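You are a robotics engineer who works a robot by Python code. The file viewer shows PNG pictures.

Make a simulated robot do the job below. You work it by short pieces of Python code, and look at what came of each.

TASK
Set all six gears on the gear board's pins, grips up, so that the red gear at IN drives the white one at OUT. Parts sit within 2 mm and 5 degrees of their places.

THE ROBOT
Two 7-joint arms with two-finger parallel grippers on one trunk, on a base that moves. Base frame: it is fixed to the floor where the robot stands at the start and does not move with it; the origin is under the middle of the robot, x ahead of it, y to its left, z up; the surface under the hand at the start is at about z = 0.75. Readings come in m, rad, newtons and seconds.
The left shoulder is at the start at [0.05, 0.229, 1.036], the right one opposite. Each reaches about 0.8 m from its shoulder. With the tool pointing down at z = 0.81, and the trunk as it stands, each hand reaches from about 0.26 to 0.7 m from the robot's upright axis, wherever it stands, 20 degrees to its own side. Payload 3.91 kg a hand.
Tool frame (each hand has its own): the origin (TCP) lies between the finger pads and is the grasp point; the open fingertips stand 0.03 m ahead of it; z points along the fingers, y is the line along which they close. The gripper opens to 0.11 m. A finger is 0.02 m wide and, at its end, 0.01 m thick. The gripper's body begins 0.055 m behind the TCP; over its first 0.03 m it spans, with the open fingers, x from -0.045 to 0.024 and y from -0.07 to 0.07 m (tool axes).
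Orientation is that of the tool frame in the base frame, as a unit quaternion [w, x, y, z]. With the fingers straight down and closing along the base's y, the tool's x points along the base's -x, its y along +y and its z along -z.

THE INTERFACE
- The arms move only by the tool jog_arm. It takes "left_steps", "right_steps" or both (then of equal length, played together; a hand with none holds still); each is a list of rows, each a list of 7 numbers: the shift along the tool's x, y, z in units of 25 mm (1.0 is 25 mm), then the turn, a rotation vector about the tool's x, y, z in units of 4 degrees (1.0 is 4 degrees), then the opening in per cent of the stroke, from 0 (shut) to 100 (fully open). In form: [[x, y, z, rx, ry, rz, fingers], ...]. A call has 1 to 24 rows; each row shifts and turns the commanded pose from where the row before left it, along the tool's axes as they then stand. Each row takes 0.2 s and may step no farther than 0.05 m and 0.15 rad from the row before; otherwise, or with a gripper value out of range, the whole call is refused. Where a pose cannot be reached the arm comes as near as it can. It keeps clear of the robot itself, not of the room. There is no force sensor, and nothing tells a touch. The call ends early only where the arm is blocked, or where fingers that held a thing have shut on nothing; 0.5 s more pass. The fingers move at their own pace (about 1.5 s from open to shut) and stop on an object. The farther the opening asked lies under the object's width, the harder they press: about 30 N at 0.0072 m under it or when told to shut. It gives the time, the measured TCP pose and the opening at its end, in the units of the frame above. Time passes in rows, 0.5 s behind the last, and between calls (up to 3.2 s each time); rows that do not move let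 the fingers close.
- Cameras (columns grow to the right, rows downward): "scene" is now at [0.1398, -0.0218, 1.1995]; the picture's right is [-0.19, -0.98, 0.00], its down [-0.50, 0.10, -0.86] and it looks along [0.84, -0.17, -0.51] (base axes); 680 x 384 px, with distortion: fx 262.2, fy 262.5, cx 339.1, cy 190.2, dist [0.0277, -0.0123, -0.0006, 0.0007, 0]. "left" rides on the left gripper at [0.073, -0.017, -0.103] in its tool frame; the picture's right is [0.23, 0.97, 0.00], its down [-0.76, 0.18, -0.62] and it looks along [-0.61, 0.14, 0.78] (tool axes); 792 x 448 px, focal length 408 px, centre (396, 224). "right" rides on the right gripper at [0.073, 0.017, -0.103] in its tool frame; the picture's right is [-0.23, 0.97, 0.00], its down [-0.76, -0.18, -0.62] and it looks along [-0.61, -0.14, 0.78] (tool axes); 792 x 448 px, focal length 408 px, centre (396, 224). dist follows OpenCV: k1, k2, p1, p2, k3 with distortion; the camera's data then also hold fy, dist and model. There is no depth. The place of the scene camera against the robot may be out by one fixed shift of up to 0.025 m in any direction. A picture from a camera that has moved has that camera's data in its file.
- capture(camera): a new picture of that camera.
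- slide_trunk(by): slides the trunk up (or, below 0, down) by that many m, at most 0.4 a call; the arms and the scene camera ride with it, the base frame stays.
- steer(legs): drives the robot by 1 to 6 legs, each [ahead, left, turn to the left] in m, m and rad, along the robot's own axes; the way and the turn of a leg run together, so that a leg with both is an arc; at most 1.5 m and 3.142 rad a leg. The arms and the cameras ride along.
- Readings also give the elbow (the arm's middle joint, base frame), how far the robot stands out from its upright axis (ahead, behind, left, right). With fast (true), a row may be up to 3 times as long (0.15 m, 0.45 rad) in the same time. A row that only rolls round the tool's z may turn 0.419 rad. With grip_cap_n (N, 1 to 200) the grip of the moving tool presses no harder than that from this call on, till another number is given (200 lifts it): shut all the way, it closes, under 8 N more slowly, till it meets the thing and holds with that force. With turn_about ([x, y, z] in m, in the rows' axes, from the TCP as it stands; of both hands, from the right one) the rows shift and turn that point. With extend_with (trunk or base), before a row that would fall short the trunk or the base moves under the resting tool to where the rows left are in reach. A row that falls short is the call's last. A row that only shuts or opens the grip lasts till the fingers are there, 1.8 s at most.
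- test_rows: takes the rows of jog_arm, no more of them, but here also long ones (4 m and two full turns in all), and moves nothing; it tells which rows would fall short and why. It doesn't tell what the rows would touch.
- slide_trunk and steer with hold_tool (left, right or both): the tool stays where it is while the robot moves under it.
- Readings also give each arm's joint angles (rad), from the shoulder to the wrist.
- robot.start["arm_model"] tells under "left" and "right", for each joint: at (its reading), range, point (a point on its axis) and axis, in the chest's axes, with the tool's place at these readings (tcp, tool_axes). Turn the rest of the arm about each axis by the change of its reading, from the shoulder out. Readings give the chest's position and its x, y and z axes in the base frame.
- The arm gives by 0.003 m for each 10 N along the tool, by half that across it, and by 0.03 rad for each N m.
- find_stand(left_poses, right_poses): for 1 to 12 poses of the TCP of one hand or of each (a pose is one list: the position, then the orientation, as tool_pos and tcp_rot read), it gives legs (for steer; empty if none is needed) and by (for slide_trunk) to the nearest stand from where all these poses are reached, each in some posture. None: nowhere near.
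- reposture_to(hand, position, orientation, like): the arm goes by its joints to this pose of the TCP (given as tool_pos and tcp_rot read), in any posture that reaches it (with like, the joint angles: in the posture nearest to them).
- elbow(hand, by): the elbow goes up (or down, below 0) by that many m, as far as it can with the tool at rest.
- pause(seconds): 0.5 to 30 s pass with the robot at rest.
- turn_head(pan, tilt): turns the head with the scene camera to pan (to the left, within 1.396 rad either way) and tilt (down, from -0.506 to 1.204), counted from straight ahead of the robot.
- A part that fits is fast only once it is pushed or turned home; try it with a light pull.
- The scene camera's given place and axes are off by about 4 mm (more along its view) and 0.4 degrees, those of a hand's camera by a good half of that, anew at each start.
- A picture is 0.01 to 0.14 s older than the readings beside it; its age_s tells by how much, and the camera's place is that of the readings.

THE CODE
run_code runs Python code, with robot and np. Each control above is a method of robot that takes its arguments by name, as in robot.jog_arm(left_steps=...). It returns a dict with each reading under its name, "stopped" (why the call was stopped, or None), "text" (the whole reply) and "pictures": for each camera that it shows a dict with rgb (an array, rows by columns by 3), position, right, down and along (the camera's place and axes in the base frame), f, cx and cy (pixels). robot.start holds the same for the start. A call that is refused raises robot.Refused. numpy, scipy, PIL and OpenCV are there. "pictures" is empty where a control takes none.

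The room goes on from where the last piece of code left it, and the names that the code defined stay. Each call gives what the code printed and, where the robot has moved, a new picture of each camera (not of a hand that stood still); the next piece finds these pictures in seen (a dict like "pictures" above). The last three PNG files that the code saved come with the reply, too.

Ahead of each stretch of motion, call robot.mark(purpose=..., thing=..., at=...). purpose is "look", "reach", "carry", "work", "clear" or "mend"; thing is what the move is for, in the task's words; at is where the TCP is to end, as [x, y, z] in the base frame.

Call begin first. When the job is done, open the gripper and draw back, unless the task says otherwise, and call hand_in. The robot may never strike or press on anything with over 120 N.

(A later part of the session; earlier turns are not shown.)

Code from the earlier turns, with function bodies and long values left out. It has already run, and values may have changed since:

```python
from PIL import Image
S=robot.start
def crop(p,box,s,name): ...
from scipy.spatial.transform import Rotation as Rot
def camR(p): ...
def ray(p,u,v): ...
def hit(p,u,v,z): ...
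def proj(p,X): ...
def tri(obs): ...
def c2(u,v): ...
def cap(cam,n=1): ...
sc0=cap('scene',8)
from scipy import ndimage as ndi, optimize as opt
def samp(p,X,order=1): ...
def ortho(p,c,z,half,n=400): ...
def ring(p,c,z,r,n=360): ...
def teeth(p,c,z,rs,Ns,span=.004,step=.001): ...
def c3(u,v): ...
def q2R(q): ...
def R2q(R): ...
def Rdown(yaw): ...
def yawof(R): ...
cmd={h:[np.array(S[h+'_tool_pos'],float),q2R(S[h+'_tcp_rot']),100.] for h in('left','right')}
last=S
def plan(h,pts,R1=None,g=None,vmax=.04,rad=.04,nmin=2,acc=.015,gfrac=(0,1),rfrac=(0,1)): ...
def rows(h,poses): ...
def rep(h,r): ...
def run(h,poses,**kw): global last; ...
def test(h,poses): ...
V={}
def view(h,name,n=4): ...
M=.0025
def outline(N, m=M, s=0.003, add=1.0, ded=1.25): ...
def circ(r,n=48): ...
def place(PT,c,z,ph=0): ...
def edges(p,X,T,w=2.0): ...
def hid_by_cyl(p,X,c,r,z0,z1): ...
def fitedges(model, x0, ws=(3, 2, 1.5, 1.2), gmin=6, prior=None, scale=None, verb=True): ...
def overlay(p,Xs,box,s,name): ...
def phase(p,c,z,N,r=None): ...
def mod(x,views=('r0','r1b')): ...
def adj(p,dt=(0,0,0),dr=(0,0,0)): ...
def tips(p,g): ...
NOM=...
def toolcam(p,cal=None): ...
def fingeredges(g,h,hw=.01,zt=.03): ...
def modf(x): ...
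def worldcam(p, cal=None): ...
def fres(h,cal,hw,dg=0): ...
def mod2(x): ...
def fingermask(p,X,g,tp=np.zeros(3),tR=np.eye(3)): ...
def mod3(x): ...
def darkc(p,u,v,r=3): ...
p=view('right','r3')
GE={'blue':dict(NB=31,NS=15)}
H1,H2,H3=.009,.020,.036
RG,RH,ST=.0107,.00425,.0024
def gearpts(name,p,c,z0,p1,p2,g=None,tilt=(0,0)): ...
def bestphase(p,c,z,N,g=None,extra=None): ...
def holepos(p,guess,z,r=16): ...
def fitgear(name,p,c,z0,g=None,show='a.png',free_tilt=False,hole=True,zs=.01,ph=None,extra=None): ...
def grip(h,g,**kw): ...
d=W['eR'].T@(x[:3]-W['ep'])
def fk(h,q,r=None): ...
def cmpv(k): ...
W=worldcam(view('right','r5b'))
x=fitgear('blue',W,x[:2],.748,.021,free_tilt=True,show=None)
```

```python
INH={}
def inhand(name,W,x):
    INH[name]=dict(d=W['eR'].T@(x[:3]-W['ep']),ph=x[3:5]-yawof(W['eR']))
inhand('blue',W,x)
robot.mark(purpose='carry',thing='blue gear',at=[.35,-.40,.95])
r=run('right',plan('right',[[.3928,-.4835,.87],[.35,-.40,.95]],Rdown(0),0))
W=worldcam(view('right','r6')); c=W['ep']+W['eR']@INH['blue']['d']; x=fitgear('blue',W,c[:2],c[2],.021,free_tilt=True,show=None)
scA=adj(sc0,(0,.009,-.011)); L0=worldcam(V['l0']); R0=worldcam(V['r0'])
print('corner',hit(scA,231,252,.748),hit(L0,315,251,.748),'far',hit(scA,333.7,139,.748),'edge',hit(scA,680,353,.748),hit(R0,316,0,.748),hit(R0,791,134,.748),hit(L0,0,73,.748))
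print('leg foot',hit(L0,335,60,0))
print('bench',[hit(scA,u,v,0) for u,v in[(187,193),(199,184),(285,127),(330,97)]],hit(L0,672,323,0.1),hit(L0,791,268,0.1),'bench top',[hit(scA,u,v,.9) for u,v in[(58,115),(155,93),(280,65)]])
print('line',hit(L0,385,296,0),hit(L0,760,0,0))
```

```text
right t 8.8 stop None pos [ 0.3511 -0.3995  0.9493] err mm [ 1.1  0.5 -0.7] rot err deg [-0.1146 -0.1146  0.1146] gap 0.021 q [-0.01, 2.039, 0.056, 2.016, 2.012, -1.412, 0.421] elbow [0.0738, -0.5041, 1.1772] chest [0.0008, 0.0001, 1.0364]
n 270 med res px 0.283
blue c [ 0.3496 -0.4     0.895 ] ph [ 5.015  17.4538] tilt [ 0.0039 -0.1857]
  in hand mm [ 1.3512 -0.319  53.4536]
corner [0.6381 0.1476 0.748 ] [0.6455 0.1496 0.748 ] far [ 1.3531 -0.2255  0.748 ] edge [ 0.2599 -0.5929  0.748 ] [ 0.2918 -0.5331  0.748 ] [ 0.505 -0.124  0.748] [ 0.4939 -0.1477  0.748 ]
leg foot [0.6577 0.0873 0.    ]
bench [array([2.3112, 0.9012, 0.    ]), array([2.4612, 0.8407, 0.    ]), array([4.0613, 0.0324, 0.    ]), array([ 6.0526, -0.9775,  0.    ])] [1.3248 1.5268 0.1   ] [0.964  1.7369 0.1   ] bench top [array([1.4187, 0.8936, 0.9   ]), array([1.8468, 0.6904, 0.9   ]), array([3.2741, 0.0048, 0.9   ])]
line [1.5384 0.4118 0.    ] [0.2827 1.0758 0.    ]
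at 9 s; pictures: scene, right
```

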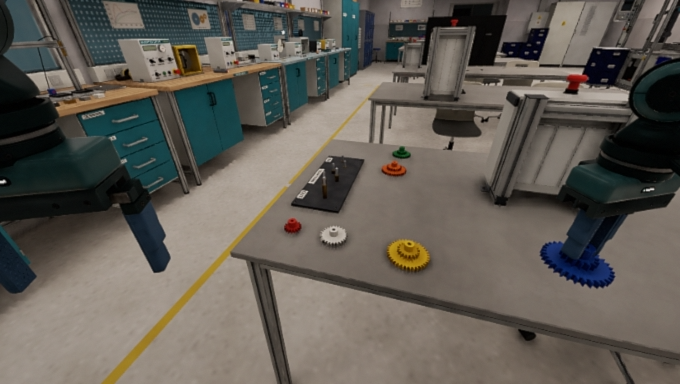

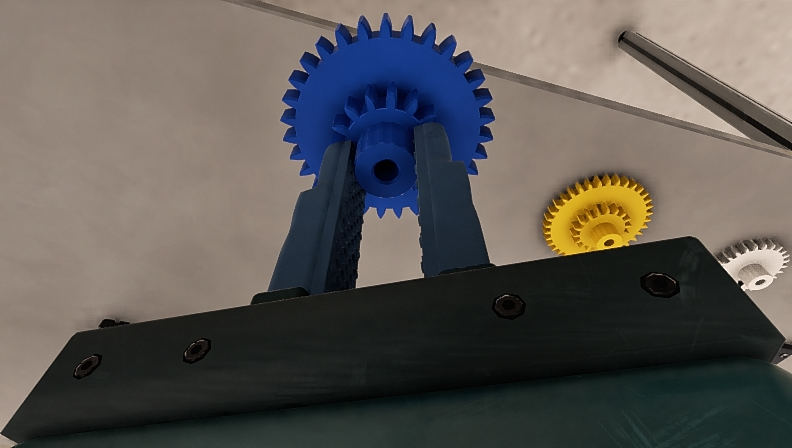

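```python
ZT=.7478
def count(p,c,z,Ns,span=.002,step=.001,extra=None,g=None):
    res=[]
    for N in Ns:
        b=(0,)
        for dx in np.arange(-span,span+1e-9,step):
            for dy in np.arange(-span,span+1e-9,step):
                ph,s=bestphase(p,(c[0]+dx,c[1]+dy),z,N,g,extra); b=max(b,(s,N,dx,dy))
        res.append(b)
    print([(b[1],round(float(b[0]),1)) for b in res]); return max(res)[1]
cy_=hit(W,609.5,243,ZT+H3-.001); print(cy_)
nb=count(W,cy_,ZT+H1,range(33,41),g=.021); ns=count(W,cy_,ZT+H2,range(15,23),g=.021)
GE['yellow']=dict(NB=nb,NS=ns); xy_=fitgear('yellow',W,cy_,ZT,.021,hole=False)
cw=hit(W,759,282,ZT+.025); print(cw); nb=count(W,cw,ZT+H1,range(22,29),.004,g=.021)
crop(W,(705,225,792,300),10,'b.png')
C0=np.array([.6455,.1496]); wv=np.array([.2918,-.5331])-C0; wv/=np.linalg.norm(wv); uv_=np.array([-wv[1],wv[0]]); HE=np.arctan2(wv[1],wv[0]); print(np.degrees(HE),uv_)
uw=lambda X:np.array([(X[:2]-C0)@uv_,(X[:2]-C0)@wv])
for k,(u,v) in dict(red=(292.3,225.7),white=(333.2,234.2),yellow=(407.8,252.8),orange=(393.5,168.5),green=(401,153),p1=c3(575,208),p6=c3(398,568),far=(333.7,139)).items(): print(k,uw(hit(scA,u,v,ZT+(.009 if k!='far' else 0))))
print(uw(xy_),uw(cw),uw(np.array([.6577,.0873])))
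```

```text
[ 0.5518 -0.2519  0.7828]
[(33, 13.1), (34, 17.6), (35, 23.5), (36, 29.4), (37, 26.0), (38, 23.8), (39, 20.7), (40, 16.0)]
[(15, 12.8), (16, 17.3), (17, 23.2), (18, 28.2), (19, 24.7), (20, 23.4), (21, 20.4), (22, 17.0)]
n 277 med res px 0.093
yellow c [ 0.5486 -0.2539  0.7498] ph [ 2.045  12.0389] tilt [-0. -0.]
  in hand mm [-197.5835  145.6387  198.9078]
[ 0.6479 -0.099   0.7728]
[(22, 0.0), (23, 0.0), (24, 0.0), (25, 0.0), (26, 0.0), (27, 0.0), (28, 0.0)]
-117.38821933571172 [ 0.8879 -0.46  ]
red [0.1144 0.1068]
white [0.1118 0.22  ]
yellow [0.0978 0.4037]
orange [0.5328 0.3248]
green [0.6915 0.3389]
p1 [0.5509 0.1198]
p6 [0.2753 0.1401]
far [0.8013 0.0074]
[0.0996 0.4028] [0.1165 0.2196] [0.0395 0.0497]
at 9 s; pictures: a.png, b.png
```

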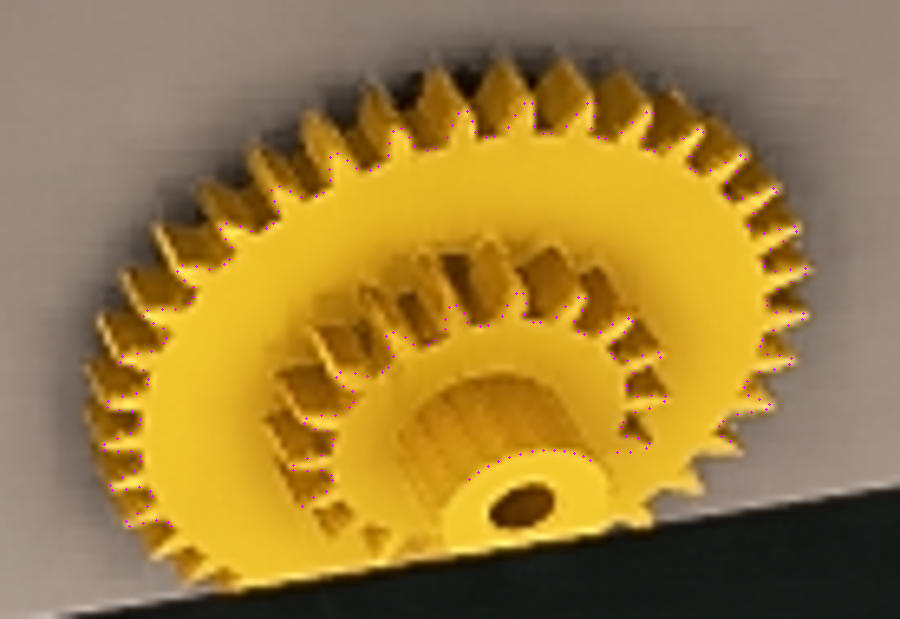

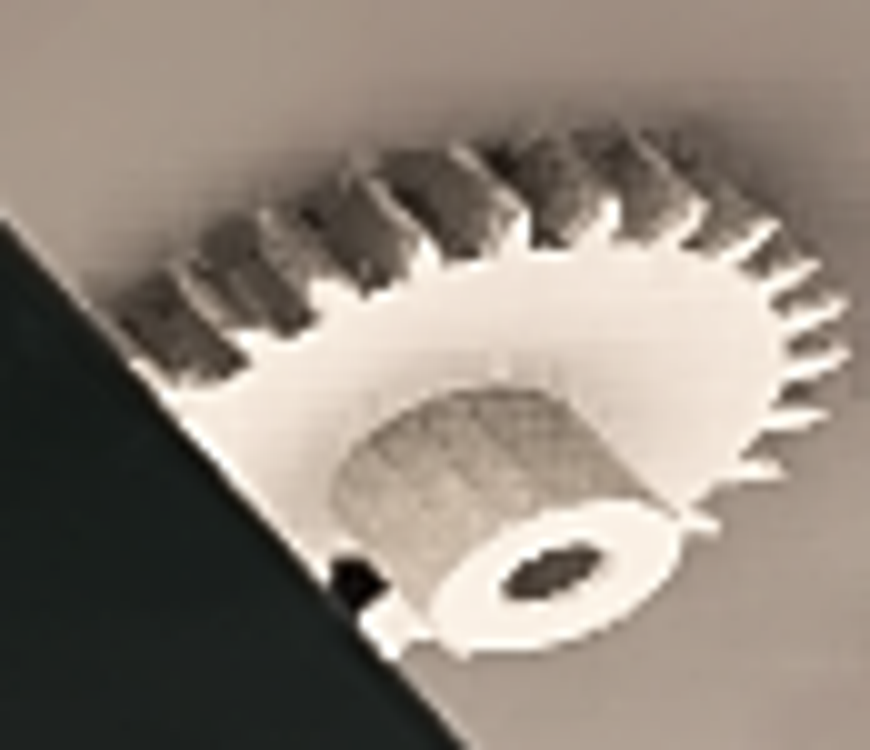

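```python
def xy(u,w): return C0+u*uv_+w*wv
def R2(a): return np.array([[np.cos(a),-np.sin(a)],[np.sin(a),np.cos(a)]])
def Vm(t): return np.eye(2) if abs(t)<1e-6 else np.array([[np.sin(t),np.cos(t)-1],[1-np.cos(t),np.sin(t)]])/t
def leg(a,b):
    t=b[2]-a[2]; d=np.linalg.solve(Vm(t),R2(a[2]).T@(np.array(b[:2])-a[:2])); return [float(d[0]),float(d[1]),float(t)]
def clear(a,l):
    o=[]
    for s in np.linspace(0,1,11):
        u,w=uw(a[:2]+R2(a[2])@Vm(l[2]*s)@np.array(l[:2])*s); o.append((u,w,np.hypot(min(u,0),min(w,0))))
    return np.array(o).T.round(2)
a0=np.array([0,0,0.]); a1=np.r_[xy(-.36,-.34),np.radians(-62)]; a2=np.r_[xy(.38,-.47),HE]
legs=[leg(a0,a1),leg(a1,a2)]; print(legs); c1,c2_=clear(a0,legs[0]),clear(a1,legs[1]); print(c1,c2_,sep='\n')
def steer(legs):
    global last
    b0=np.array(last['robot x, y, heading']); C0_=np.array(last['chest axes']).T; p0=np.array(last['chest position'])
    r=robot.steer(legs=legs); last=r; print(r['text'])
    C1=np.array(r['chest axes']).T; p1=np.array(r['chest position']); D=C1@C0_.T; D=Rot.from_euler('z',np.arctan2(D[1,0],D[0,0])).as_matrix()
    for h in cmd:
        z=cmd[h][0][2]; cmd[h][0]=p1+D@(cmd[h][0]-p0); cmd[h][0][2]=z; cmd[h][1]=D@cmd[h][1]; rep(h,r)
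    return r
if min(c1[2].min(),c2_[2].min())>.45:
    rel=cmd['right'][0]; robot.mark(purpose='carry',thing='blue gear',at=[*(a2[:2]+R2(HE)@rel[:2]),.95])
    r=steer(legs)
    robot.mark(purpose='look',thing='gear board',at=list(r['right_tool_pos']))
    last=robot.turn_head(pan=0,tilt=1.0)
```

```text
[[0.10037431982073755, 0.8165978784977205, -1.0821041362364843], [0.23796677984001133, 0.7442890429875811, -0.9667067942249561]]
[[-0.5  -0.53 -0.54 -0.55 -0.55 -0.54 -0.52 -0.49 -0.46 -0.41 -0.36]
 [ 0.43  0.35  0.27  0.19  0.11  0.02 -0.06 -0.13 -0.21 -0.28 -0.34]
 [ 0.5   0.53  0.54  0.55  0.55  0.54  0.52  0.51  0.5   0.5   0.5 ]]
[[-0.36 -0.3  -0.23 -0.16 -0.08 -0.01  0.07  0.15  0.23  0.3   0.38]
 [-0.34 -0.38 -0.42 -0.45 -0.48 -0.5  -0.51 -0.51 -0.5  -0.49 -0.47]
 [ 0.5   0.49  0.48  0.48  0.49  0.5   0.51  0.51  0.5   0.49  0.47]]
time: 22.5
left_tool_pos: [1.1937, -0.0016, 1.0141]
left_tcp_rot: [0.0, 0.842, 0.539, 0.001]
left_finger_gap: 0.1101
left_joint angles: [1.688, 0.803, -1.127, 1.991, -1.258, 2.009, -1.864]
left_elbow: [1.4647, -0.017, 1.0712]
right_tool_pos: [0.67, 0.2651, 0.9479]
right_tcp_rot: [-0.001, 0.842, 0.54, -0.001]
right_finger_gap: 0.021
right_joint angles: [-0.01, 2.039, 0.058, 2.012, 2.014, -1.412, 0.419]
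right_elbow: [0.6904, 0.5622, 1.1789]
trunk travel left (down, up): [-0.256, 0.247]
robot x, y, heading: [1.1814, 0.4186, -1.998]
stands out: [0.417, 0.295, 0.508, 0.576]
chest position: [1.1811, 0.4158, 1.0353]
chest axes: [[-0.4199, -0.9075, -0.0004], [0.9075, -0.4199, -0.0004], [0.0002, -0.0005, 1.0]]
head pan, tilt: [-0.195, 0.536]
cut short: leg 1, 2
left t 22.5 stop None pos [ 1.1937 -0.0016  1.0141] err mm [-1.6632 -2.6722 -0.5   ] rot err deg [ 0.0616 -0.0966  0.1946] gap 0.1101 q [1.688, 0.803, -1.127, 1.991, -1.258, 2.009, -1.864] elbow [1.4647, -0.017, 1.0712] chest [1.1811, 0.4158, 1.0353]
right t 22.5 stop None pos [0.67   0.2651 0.9479] err mm [-1.3476 -1.7935 -2.1   ] rot err deg [0.0348 0.1582 0.1765] gap 0.021 q [-0.01, 2.039, 0.058, 2.012, 2.014, -1.412, 0.419] elbow [0.6904, 0.5622, 1.1789] chest [1.1811, 0.4158, 1.0353]
at 24 s; pictures: scene, right, left
```

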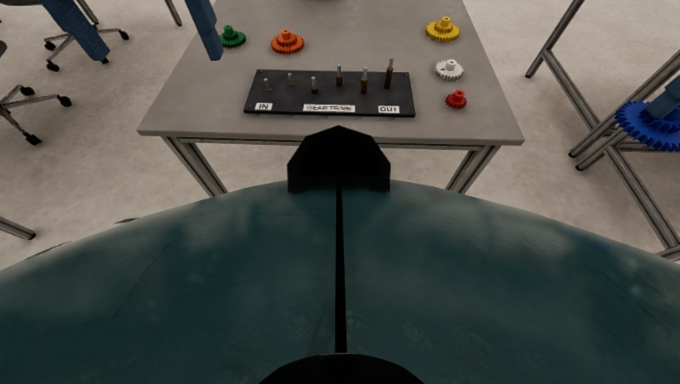

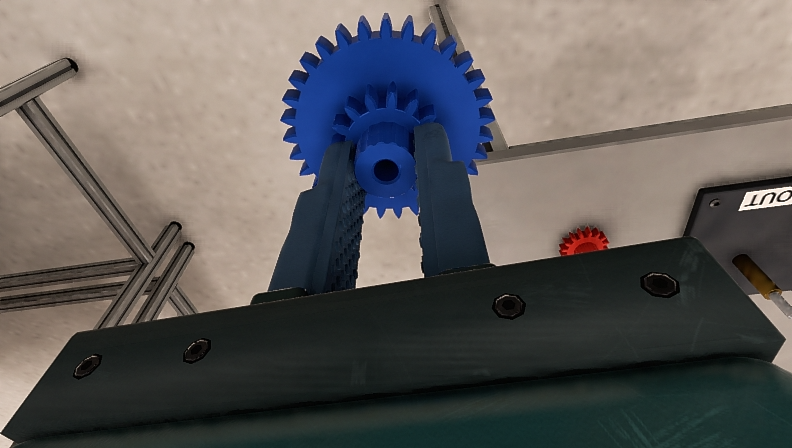

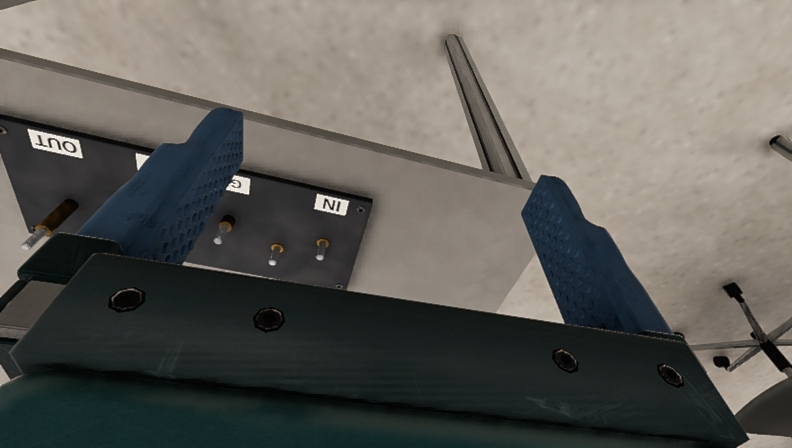

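```python
print(last['text'])
sc2=cap('scene',6); pl1=view('left','l1',6); pr7=view('right','r7',4)
print({k:v for k,v in sc2.items() if k not in('rgb','rgbf')})
crop(sc2,(210,10,480,130),5.5,'a.png'); crop(pl1,(0,100,390,300),4,'b.png'); crop(pr7,(540,170,792,330),6,'c.png')
```

```text
time: 23.9
left_tool_pos: [1.1947, -0.001, 1.0145]
left_tcp_rot: [0.0, 0.842, 0.539, 0.001]
left_finger_gap: 0.1101
left_joint angles: [1.688, 0.803, -1.127, 1.991, -1.258, 2.009, -1.864]
left_elbow: [1.4639, -0.0191, 1.0744]
right_tool_pos: [0.6697, 0.2655, 0.9479]
right_tcp_rot: [-0.001, 0.842, 0.54, -0.001]
right_finger_gap: 0.021
right_joint angles: [-0.01, 2.039, 0.058, 2.012, 2.014, -1.412, 0.419]
right_elbow: [0.6904, 0.5622, 1.1789]
trunk travel left (down, up): [-0.256, 0.247]
robot x, y, heading: [1.1813, 0.4188, -1.998]
stands out: [0.417, 0.295, 0.508, 0.577]
chest position: [1.1809, 0.4163, 1.0353]
chest axes: [[-0.4198, -0.9076, -0.0001], [0.9076, -0.4198, 0.0001], [-0.0001, 0.0, 1.0]]
head pan, tilt: [-0.002, 1.0]
{'position': array([1.1328, 0.3132, 1.1534]), 'right': array([-0.9069,  0.4213, -0.0001]), 'down': array([ 0.3548,  0.7636, -0.5395]), 'along': array([-0.2272, -0.4893, -0.842 ]), 'f': 262.2, 'cx': 339.1, 'cy': 190.2, 'fy': 262.5, 'dist': array([ 0.0277, -0.0123, -0.0006,  0.0007,  0.    ]), 'model': 'radial', 'age_s': 0.032, 'reply': {'stopped': None, 'text': 'taken', 'taken': ''}}
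at 24 s; pictures: a.png, b.png, c.png
```

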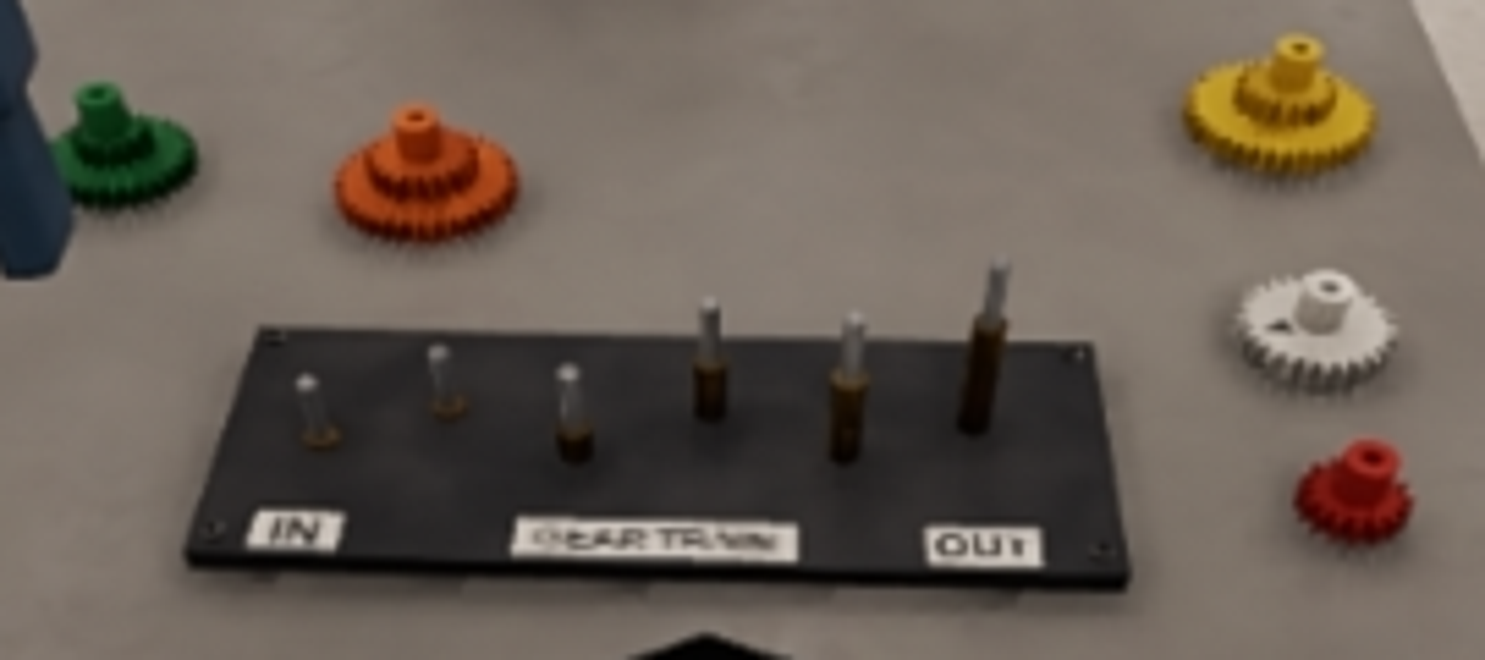

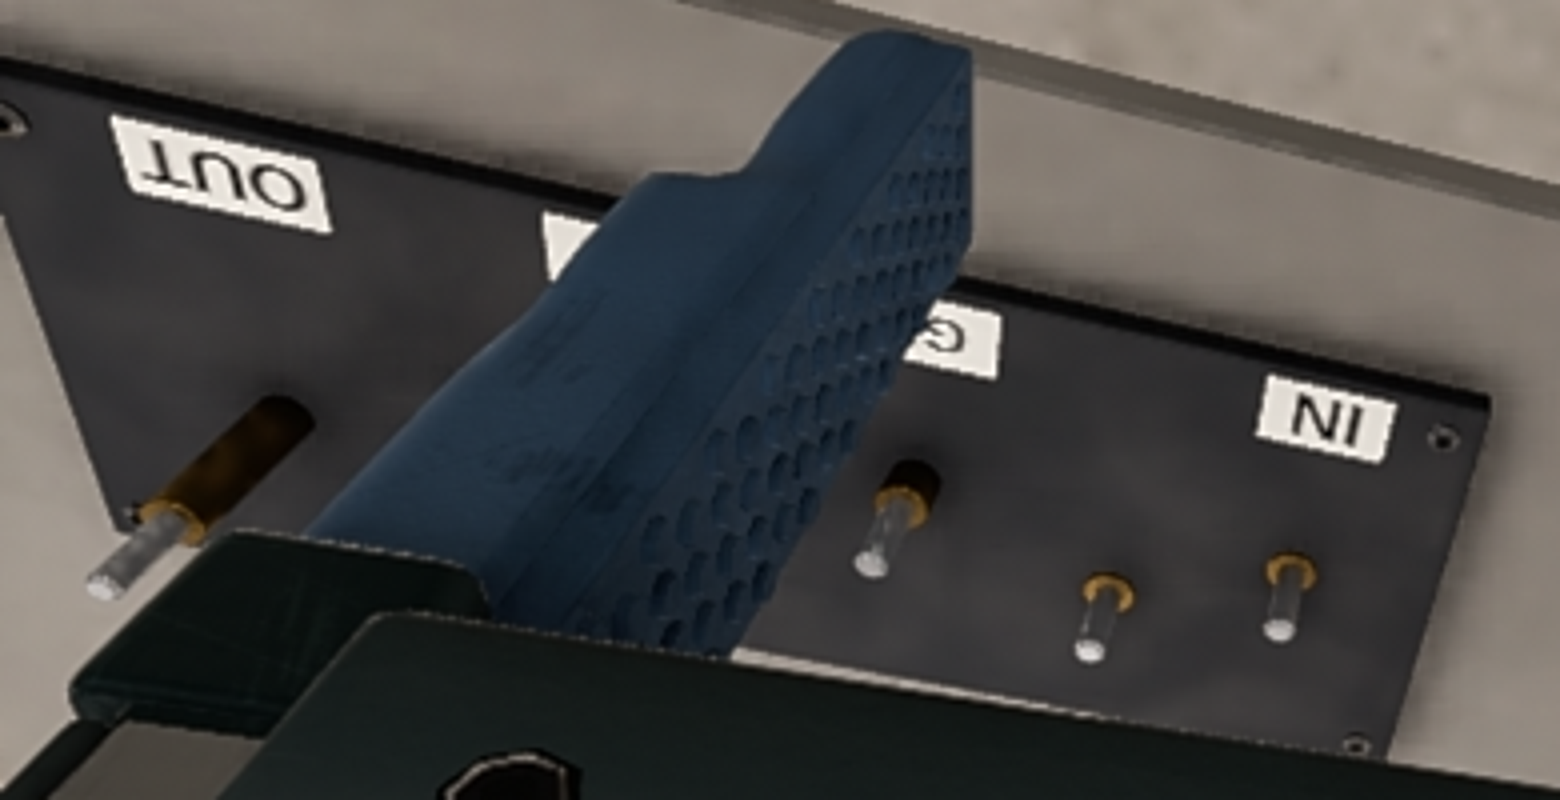

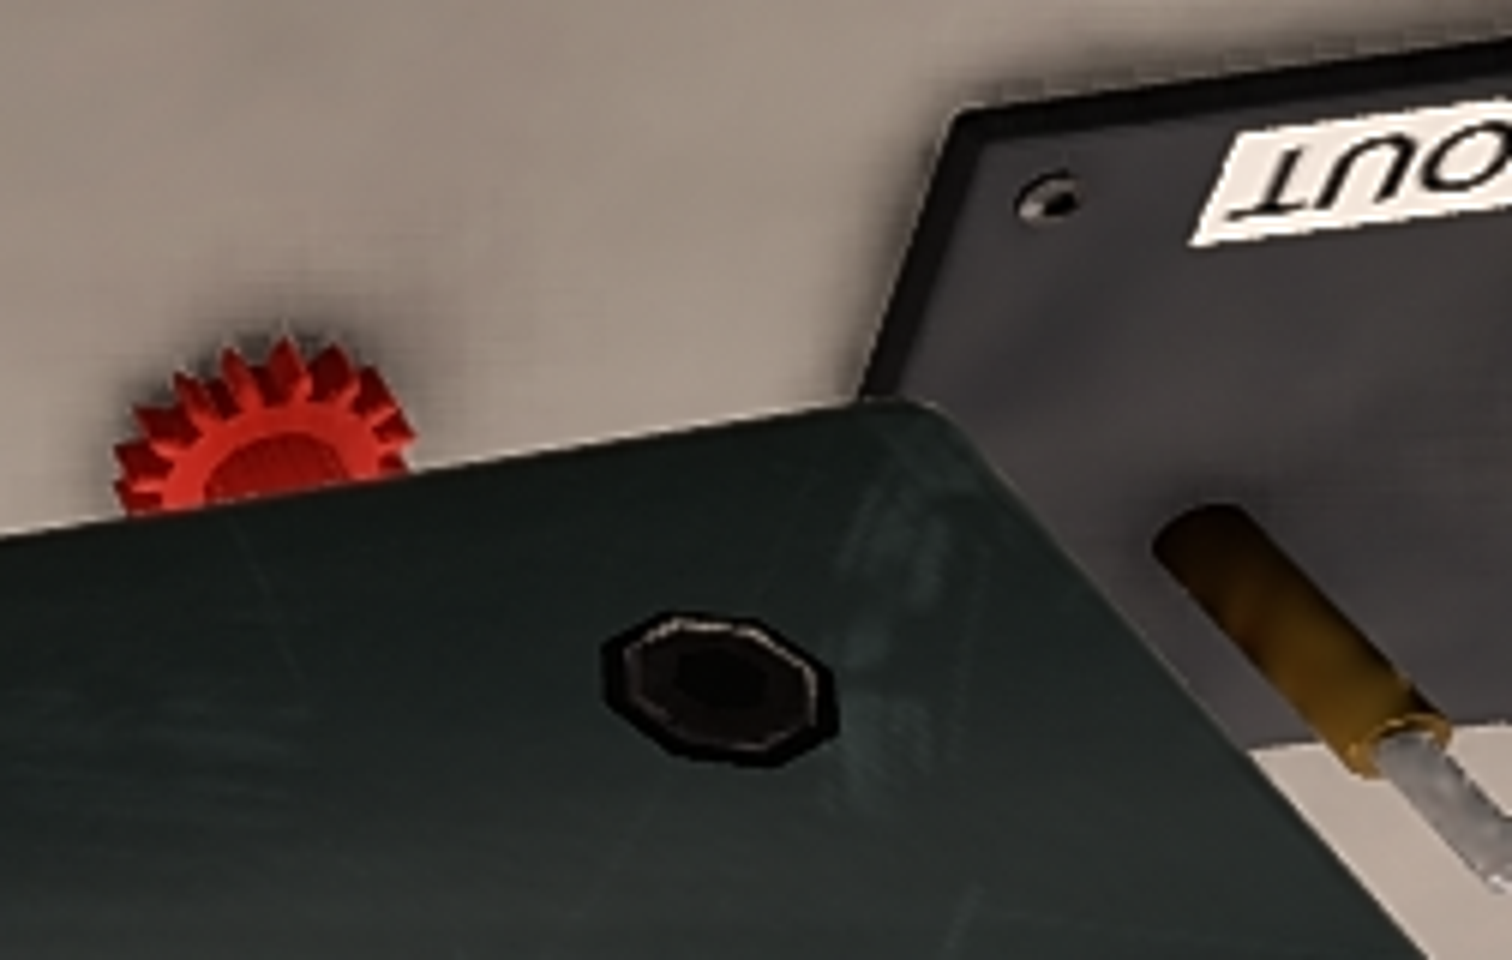

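```python
WL,WR=worldcam(pl1),worldcam(pr7)
fs=lambda u,v:(210+u/5.5-.5,10+v/5.5-.5); fl=lambda u,v:(u/4-.5,100+v/4-.5); fr=lambda u,v:(540+u/6-.5,170+v/6-.5)
OB={'s':{'c0':(186,551),'c1':(1129,571),'c2':(1094,342),'c3':(261,325),'i0':(246,548),'i1':(337,550),'i2':(346,512),'i3':(258,510),'g0':(511,556),'g1':(798,563),'g2':(796,523),'g3':(516,517),'o0':(926,564),'o1':(1044,567),'o2':(1039,528),'o3':(923,526),
  's0':(321,434),'s1':(449,405),'s2':(573,428),'s3':(709,364),'s4':(850,381),'s5':(990,322),'t0':(306,381),'t1':(438,351),'t2':(568,371),'t3':(709,304),'t4':(855,319),'t5':(1000,263),'b2':(575,451),'b3':(709,410),'b4':(843,452),'b5':(972,424)},
 'l':{'c0':(1491,411),'c2':(120,532),'i0':(1398,403),'i1':(1268,375),'i2':(1255,435),'i3':(1381,464),'g0':(1001,315),'g3':(999,380),'g1':(541,211),'o0':(317,159),'o1':(109,113),'o2':(129,190),'o3':(333,234),'s0':(1291,573),'s1':(1109,594),'s2':(902,508),'s5':(173,523),'t0':(1279,630),'t1':(1089,650),'t2':(871,565),'t5':(103,589),'b5':(285,420),'b2':(915,482)},
 'r':{'c1':(986,138),'o1':(1238,131),'o2':(1189,247),'s5':(1400,746),'b5':(1203,543)}}
OB={k:{n:f(*p) for n,p in OB[k].items()} for k,f in zip('slr',(fs,fl,fr))}
LEV=np.array([0,0,1,2,3,4])
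def unpack(b): return dict(L=b[0],W=b[1],lab=b[2:8].reshape(3,2),lb=b[8:10],pin=b[10:22].reshape(6,2),h0=b[22],dh=b[23],lp=b[24],rs=b[25],rp=b[26],t=b[27])
def bpts(b):
    B=unpack(b); D={}
    for i,(a,c) in enumerate([(0,0),(1,0),(1,1),(0,1)]):
        D['c%d'%i]=[a*B['L'],c*B['W'],0]
        for j,n in enumerate('igo'): D[n+str(i)]=[B['lab'][j,a],B['lb'][c],0]
    for i in range(6):
        h=B['h0']+LEV[i]*B['dh']; D['b%d'%i]=[*B['pin'][i],0]; D['s%d'%i]=[*B['pin'][i],h]; D['t%d'%i]=[*B['pin'][i],h+B['lp']]
    return D
def b2w(P,X): return np.array(X)@Rot.from_euler('z',P[3]).as_matrix().T+P[:3]
o=hit(WL,*OB['l']['c0'],.756)
b0=np.r_[.38,.15,.02,.06,.13,.25,.3,.35,.005,.025,.04,.07,.09,.09,.15,.06,.21,.09,.26,.06,.32,.08,.001,.011,.026,.007,.004,.008]
def f(x):
    D=bpts(x[4:32]); r=[]
    for k,p in zip('slr',(adj(sc2,x[32:35],x[35:38]),adj(WL,x[38:41],x[41:44]),adj(WR,x[44:47],x[47:50]))):
        r.append((proj(p,b2w(x[:4],[D[n] for n in OB[k]]))-np.array(list(OB[k].values()))).ravel()/.3)
    return np.concatenate(r+[x[32:35]/.02,x[35:38]/.007,x[38:41]/.002,x[41:44]/.004,x[44:47]/.002,x[47:50]/.003,(x[29:32]-b0[25:])/.001])
so=opt.least_squares(f,np.r_[o,HE-np.pi/2,b0,np.zeros(18)],x_scale='jac',loss='soft_l1'); x=so.x
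BP=x[:4].copy(); bb=x[4:32].copy(); B=unpack(bb); print(BP,np.degrees(BP[3]),B,x[32:],np.std(so.fun))
d=np.linalg.norm(np.diff(B['pin'],axis=0),axis=1); print(d*1e3,d/M*2)
SC=adj(sc2,x[32:35],x[35:38])
GP={k:hit(SC,*fs(u,v),ZT+h) for k,(u,v,h) in dict(green=(98,95,.036),orange=(416,118,.036),yellow=(1300,47,.036),white=(1329,287,.026),red=(1373,458,.026)).items()}
print(GP,{k:uw(v) for k,v in GP.items()})
ims=[ortho(SC,GP[k],ZT+.009,.06) for k in GP]+[ortho(SC,GP['orange'],ZT+.02,.06)]
Image.fromarray(np.vstack([np.hstack(ims[:3]),np.hstack(ims[3:])])).save('a.png')
print('table',[uw(hit(SC,u,v,ZT)) for u,v in[(138,129),(524,139)]],'leg',uw(hit(WL,453,38,0)))
```

```text
[ 1.1338 -0.1683  0.7567 -3.6151] -207.12802015502356 {'L': np.float64(0.37039635590081227), 'W': np.float64(0.1479919536046417), 'lab': array([[0.0245, 0.0597],
       [0.1286, 0.2404],
       [0.2912, 0.3368]]), 'lb': array([0.0042, 0.0255]), 'pin': array([[0.0422, 0.0711],
       [0.0927, 0.0934],
       [0.1488, 0.0665],
       [0.2032, 0.0952],
       [0.2598, 0.0699],
       [0.3145, 0.0908]]), 'h0': np.float64(0.001108565612621023), 'dh': np.float64(0.010934275899096822), 'lp': np.float64(0.024641065891436987), 'rs': np.float64(0.007), 'rp': np.float64(0.004), 't': np.float64(0.008)} [ 0.0025  0.0152 -0.0088  0.0045 -0.0036 -0.0019  0.0004  0.001   0.0003  0.0041  0.0021  0.0024 -0.0004 -0.0011 -0.0003  0.0023 -0.0005 -0.003 ] 0.9260751903103049
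[55.1866 62.239  61.4343 62.0213 58.5578] [44.1493 49.7912 49.1474 49.6171 46.8463]
{'green': array([ 1.091 , -0.4656,  0.7838]), 'orange': array([ 0.9593, -0.3824,  0.7838]), 'yellow': array([ 0.5427, -0.2569,  0.7838]), 'white': array([ 0.6413, -0.0995,  0.7738]), 'red': array([0.6967, 0.0001, 0.7738])} {'green': array([0.6786, 0.3413]), 'orange': array([0.5234, 0.328 ]), 'yellow': array([0.0957, 0.4082]), 'white': array([0.1109, 0.2231]), 'red': array([0.1142, 0.1092])}
table [array([ 0.787 , -0.0002]), array([-0.0029,  0.0033])] leg [0.7533 0.0348]
at 24 s; pictures: a.png
```

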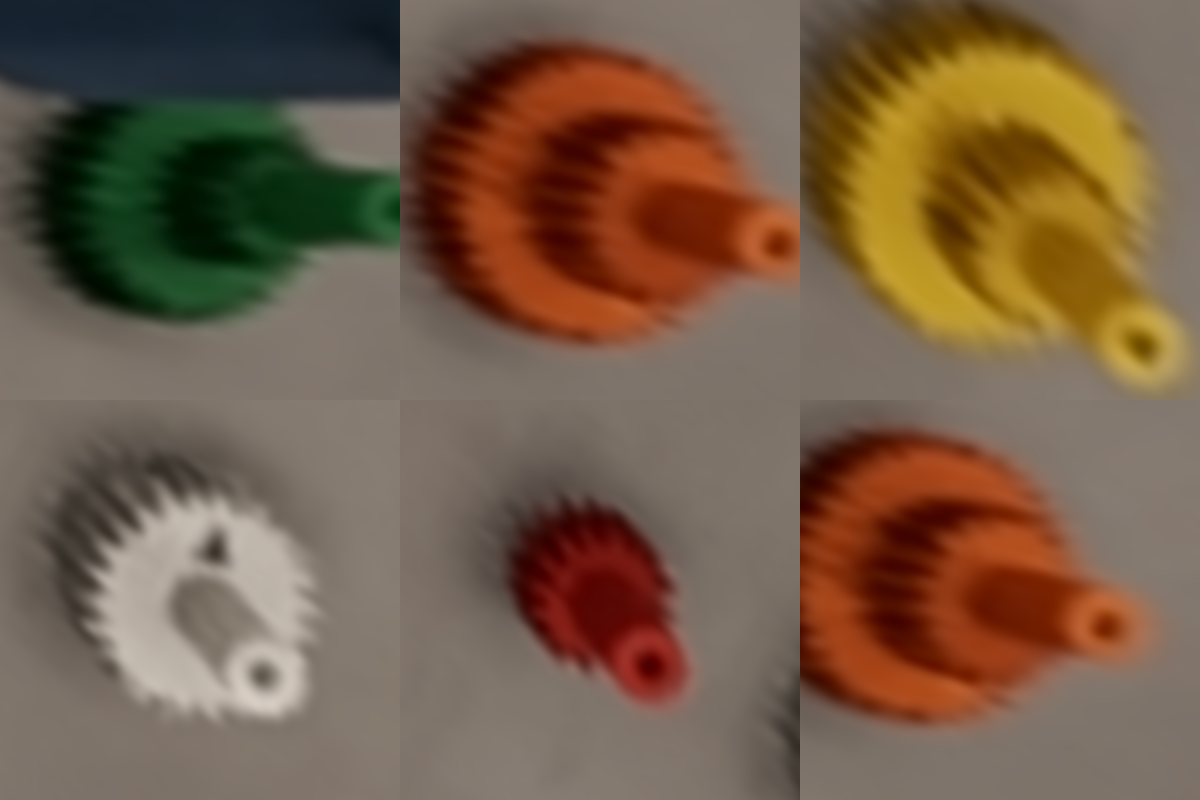

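```python
print('frames',[uw(hit(SC,u,v,0)).round(2) for u,v in[(527,77),(571,155),(578,168),(665,255)]],[uw(hit(WR,u,v,0)).round(2) for u,v in[(74,64),(176,226),(190,246),(435,5)]])
print('left side',[uw(hit(SC,u,v,0)).round(2) for u,v in[(33,237),(35,141),(66,103),(50,246),(128,220)]])
print('robot',uw(np.array(last['robot x, y, heading'])))
def pose(p,yaw): return [float(v) for v in np.r_[p,R2q(Rdown(yaw))]]
PW=b2w(BP,[bpts(bb)['s%d'%i] for i in range(6)]); print(PW,[uw(p) for p in PW])
up=np.array([0,0,.053])
g_=lambda k:np.r_[GP[k][:2],.801]
for L_,R_ in [([g_('green'),g_('green')+up,PW[1]+up],None),([g_('yellow'),g_('yellow')+up],None),([g_('yellow'),PW[2]+up],None),([g_('orange'),PW[2]+up,PW[4]+up],[PW[3]+up,PW[0]+up,PW[5]+up,g_('white'),g_('red')])]:
    kw=dict(left_poses=[pose(p,HE) for p in L_])
    if R_: kw['right_poses']=[pose(p,HE) for p in R_]
    print(robot.find_stand(**kw)['text'])
crop(sc2,(0,190,200,290),6,'a.png')
for k,z,Ns in [('orange',H1,range(31,38)),('orange',H2,range(18,24)),('white',H1,range(23,29)),('red',H1,range(13,19)),('green',H1,range(25,31))]: count(SC,GP[k],ZT+z,Ns,.003,.0015)
```

```text
frames [array([-0.88,  1.32]), array([-0.89,  0.62]), array([-0.89,  0.53]), array([-1.06,  0.06])] [array([-0.88, -0.  ]), array([-0.89,  0.53]), array([-0.89,  0.62]), array([0.03, 0.03])]
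left side [array([1.78, 0.03]), array([2.16, 0.6 ]), array([2.17, 0.93]), array([ 1.67, -0.01]), array([1.38, 0.13])]
robot [ 0.3519 -0.4855]
[[ 1.0638 -0.2122  0.7578]
 [ 1.0087 -0.2091  0.7578]
 [ 0.971  -0.1596  0.7688]
 [ 0.9095 -0.1603  0.7797]
 [ 0.8707 -0.112   0.7906]
 [ 0.8125 -0.1057  0.8016]] [array([0.5379, 0.1289]), array([0.4875, 0.1514]), array([0.4312, 0.1248]), array([0.377 , 0.1537]), array([0.3203, 0.1287]), array([0.2657, 0.1499])]
legs: [[0.3, 0.075, 0.0]]
by: 0.0
legs: [[0.375, -0.675, 0.0]]
by: 0.0
legs: [[0.225, -0.075, 0.0], [0.0, 0.0, -1.571]]
by: 0.0
legs: [[0.3, 0.0, 0.0]]
by: 0.0
[(31, 15.5), (32, 17.5), (33, 20.3), (34, 21.8), (35, 21.6), (36, 20.8), (37, 18.8)]
[(18, 19.2), (19, 21.7), (20, 22.3), (21, 22.1), (22, 21.3), (23, 20.4)]
[(23, 18.2), (24, 20.1), (25, 22.8), (26, 24.4), (27, 23.8), (28, 22.6)]
[(13, 15.4), (14, 16.7), (15, 18.5), (16, 19.6), (17, 18.7), (18, 18.0)]
[(25, 13.5), (26, 14.7), (27, 16.8), (28, 17.8), (29, 17.0), (30, 16.1)]
at 24 s; pictures: scene, a.png
```

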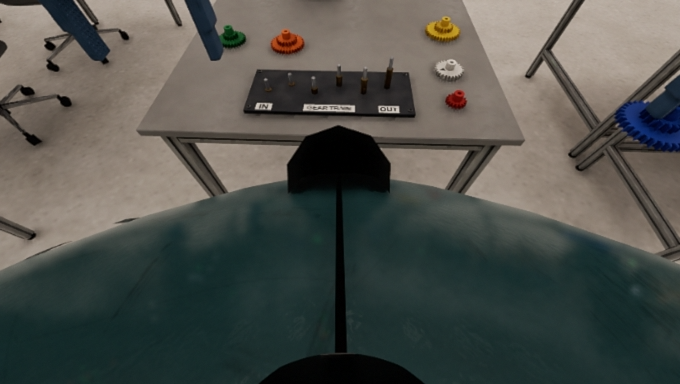

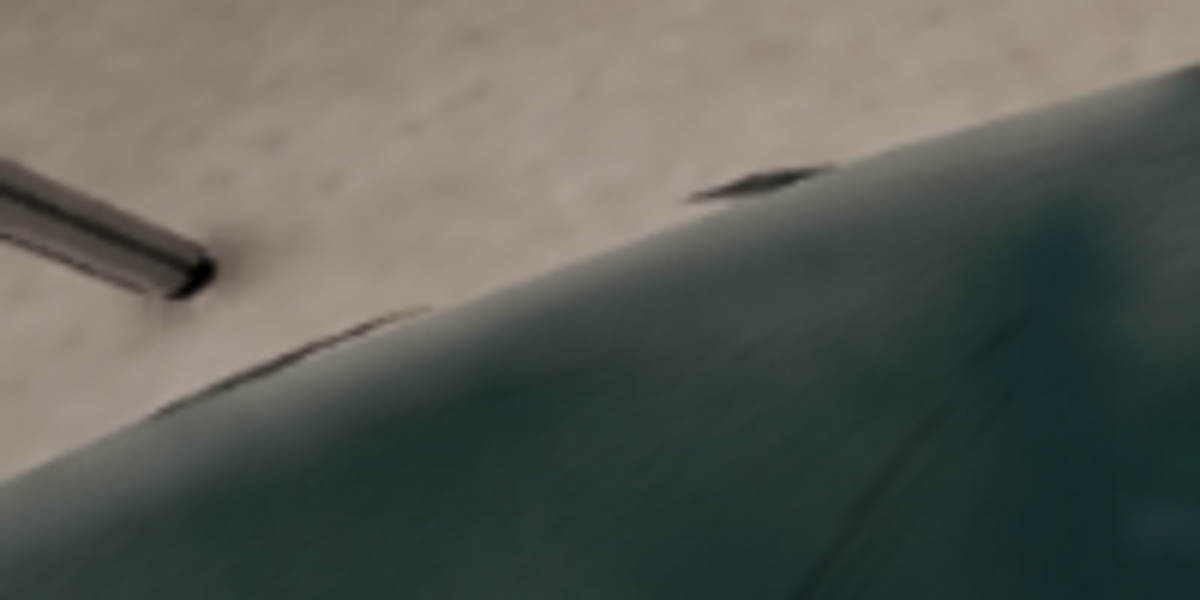

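```python
def basepose(r):
    C=np.array(r['chest axes']); b=np.array(r['robot x, y, heading']); return np.r_[r['chest position'][:2],np.arctan2(C[0,1],C[0,0])]
a0=basepose(last); a1=np.r_[xy(.40,-.27),HE]; l=leg(a0,a1); print(l)
robot.mark(purpose='reach',thing='green gear',at=[*GP['green'][:2],.801])
r=steer([l]); print(uw(basepose(r)),np.degrees(basepose(r)[2]-HE))
pl2=view('left','l2',6); pr8=view('right','r8',4); sc3=cap('scene',4)
```

```text
[0.21412230473065005, 0.04252011536201021, -0.04478266780878437]
time: 25.8
left_tool_pos: [1.1149, -0.2096, 1.015]
left_tcp_rot: [0.0, 0.856, 0.517, 0.0]
left_finger_gap: 0.1101
left_joint angles: [1.688, 0.803, -1.127, 1.991, -1.258, 2.009, -1.864]
left_elbow: [1.3836, -0.2394, 1.0703]
right_tool_pos: [0.6054, 0.0817, 0.9479]
right_tcp_rot: [0.0, 0.855, 0.519, -0.002]
right_finger_gap: 0.021
right_joint angles: [-0.01, 2.039, 0.058, 2.012, 2.014, -1.412, 0.419]
right_elbow: [0.6429, 0.3793, 1.1805]
trunk travel left (down, up): [-0.256, 0.247]
robot x, y, heading: [1.1221, 0.2045, -2.051]
stands out: [0.417, 0.295, 0.508, 0.577]
chest position: [1.1233, 0.2054, 1.036]
chest axes: [[-0.4648, -0.8854, -0.0002], [0.8854, -0.4648, 0.0], [-0.0001, -0.0002, 1.0]]
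head pan, tilt: [-0.002, 1.002]
left t 25.8 stop None pos [ 1.1149 -0.2096  1.015 ] err mm [-2.0159  0.4305  0.4   ] rot err deg [0.     0.     0.0815] gap 0.1101 q [1.688, 0.803, -1.127, 1.991, -1.258, 2.009, -1.864] elbow [1.3836, -0.2394, 1.0703] chest [1.1233, 0.2054, 1.036]
right t 25.8 stop None pos [0.6054 0.0817 0.9479] err mm [-1.4944 -0.0422 -2.1   ] rot err deg [-0.1185  0.1961  0.2223] gap 0.021 q [-0.01, 2.039, 0.058, 2.012, 2.014, -1.412, 0.419] elbow [0.6429, 0.3793, 1.1805] chest [1.1233, 0.2054, 1.036]
[ 0.3986 -0.2693] -0.3094779129567454
at 26 s; pictures: scene, right, left
```

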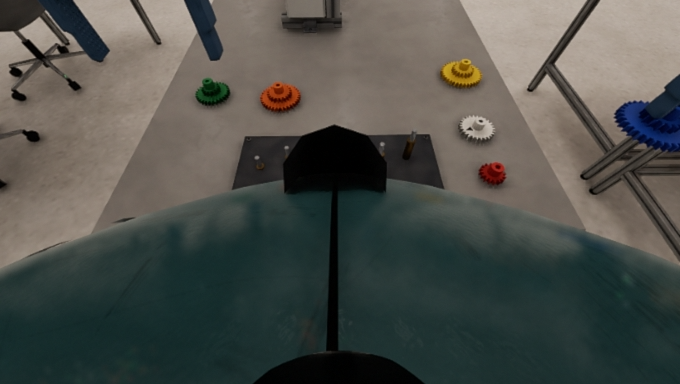

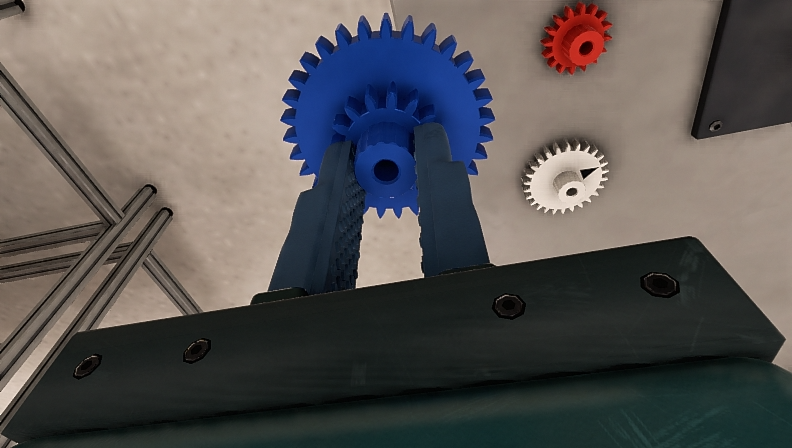

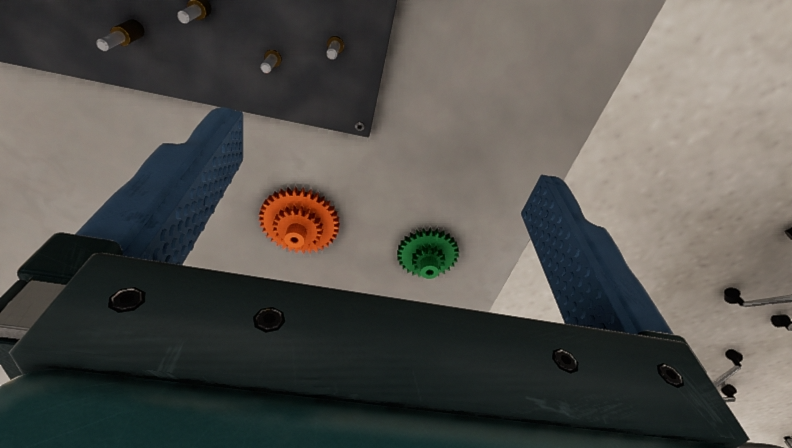

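```python
WL,WR=worldcam(pl2),worldcam(pr8)
# thickness of a wheel from the close view of blue
W=worldcam(V['r3']); x=fitgear('blue',W,(.392,-.4824),.748,.044,show=None)
for t in np.arange(.007,.0125,.0005):
    X,T=place(outline(31,M,ST),x[:2],x[2]+H1-t,x[3]); v=(X[:,0]<x[0]-.02); e,n,g=edges(W,X,T,.5); print(round(t*1e3,1),round(float(g[v].mean()),1),end='; ')
print()
GX={}; ims=[]
for k,p,(u,v),NBs,NSs in [('green',WL,(429,272),range(26,31),range(12,17)),('orange',WL,(294,241),range(32,37),range(19,24)),('red',WR,(586,48),range(14,19),None),('white',WR,(572,191),range(24,29),None)]:
    c=hit(p,u,v,ZT+(.035 if NSs else .025)); c=holepos(p,c,c[2],7)
    GE[k]=dict(NB=count(p,c,ZT+H1,NBs,.002,.001),NS=count(p,c,ZT+H2,NSs,.002,.001) if NSs else 0)
    if not NSs: GE[k]['H']=(.009,.009,.026)
    GX[k]=fitgear(k,p,c,ZT,hole=False,show='t.png'); ims.append(np.array(Image.open('t.png').resize((600,600))))
import os; os.remove('t.png')
Image.fromarray(np.vstack([np.hstack(ims[:2]),np.hstack(ims[2:])])).save('a.png')
crop(pl2,(80,0,400,145),5,'b.png')
```

```text
n 358 med res px 0.176
blue c [ 0.3918 -0.4824  0.7482] ph [ 5.5273 17.9602] tilt [0. 0.]
  in hand mm [-1.5479  1.1944 75.9459]
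7.0 4.6; 7.5 5.2; 8.0 5.5; 8.5 6.8; 9.0 7.4; 9.5 10.7; 10.0 13.9; 10.5 15.0; 11.0 14.6; 11.5 11.3; 12.0 9.0; 
[(26, 16.9), (27, 23.1), (28, 26.0), (29, 22.4), (30, 18.8)]
[(12, 16.0), (13, 18.9), (14, 21.9), (15, 18.2), (16, 17.4)]
n 353 med res px 0.164
green c [ 1.0885 -0.4661  0.7511] ph [ 8.9488 22.836 ] tilt [0. 0.]
  in hand mm [-240.2763   95.5548  264.1534]
[(32, 17.7), (33, 21.5), (34, 27.7), (35, 22.3), (36, 18.6)]
[(19, 20.3), (20, 22.1), (21, 20.2), (22, 18.1), (23, 18.0)]
n 459 med res px 0.148
orange c [ 0.9587 -0.3815  0.7515] ph [-0.4563  6.0905] tilt [0. 0.]
  in hand mm [-225.7709  -58.7012  263.7716]
[(14, 16.7), (15, 19.2), (16, 25.3), (17, 19.4), (18, 16.0)]
n 200 med res px 0.126
red c [ 0.6983 -0.0016  0.7462] ph [10.2593 -0.    ] tilt [-0.  0.]
  in hand mm [-31.2533 121.1761 201.2016]
[(24, 17.1), (25, 21.5), (26, 29.9), (27, 23.2), (28, 19.7)]
n 289 med res px 0.138
white c [ 0.6416 -0.0987  0.749 ] ph [ 4.9151 -0.    ] tilt [-0. -0.]
  in hand mm [-143.6168  115.797   198.6426]
at 26 s; pictures: a.png, b.png
```

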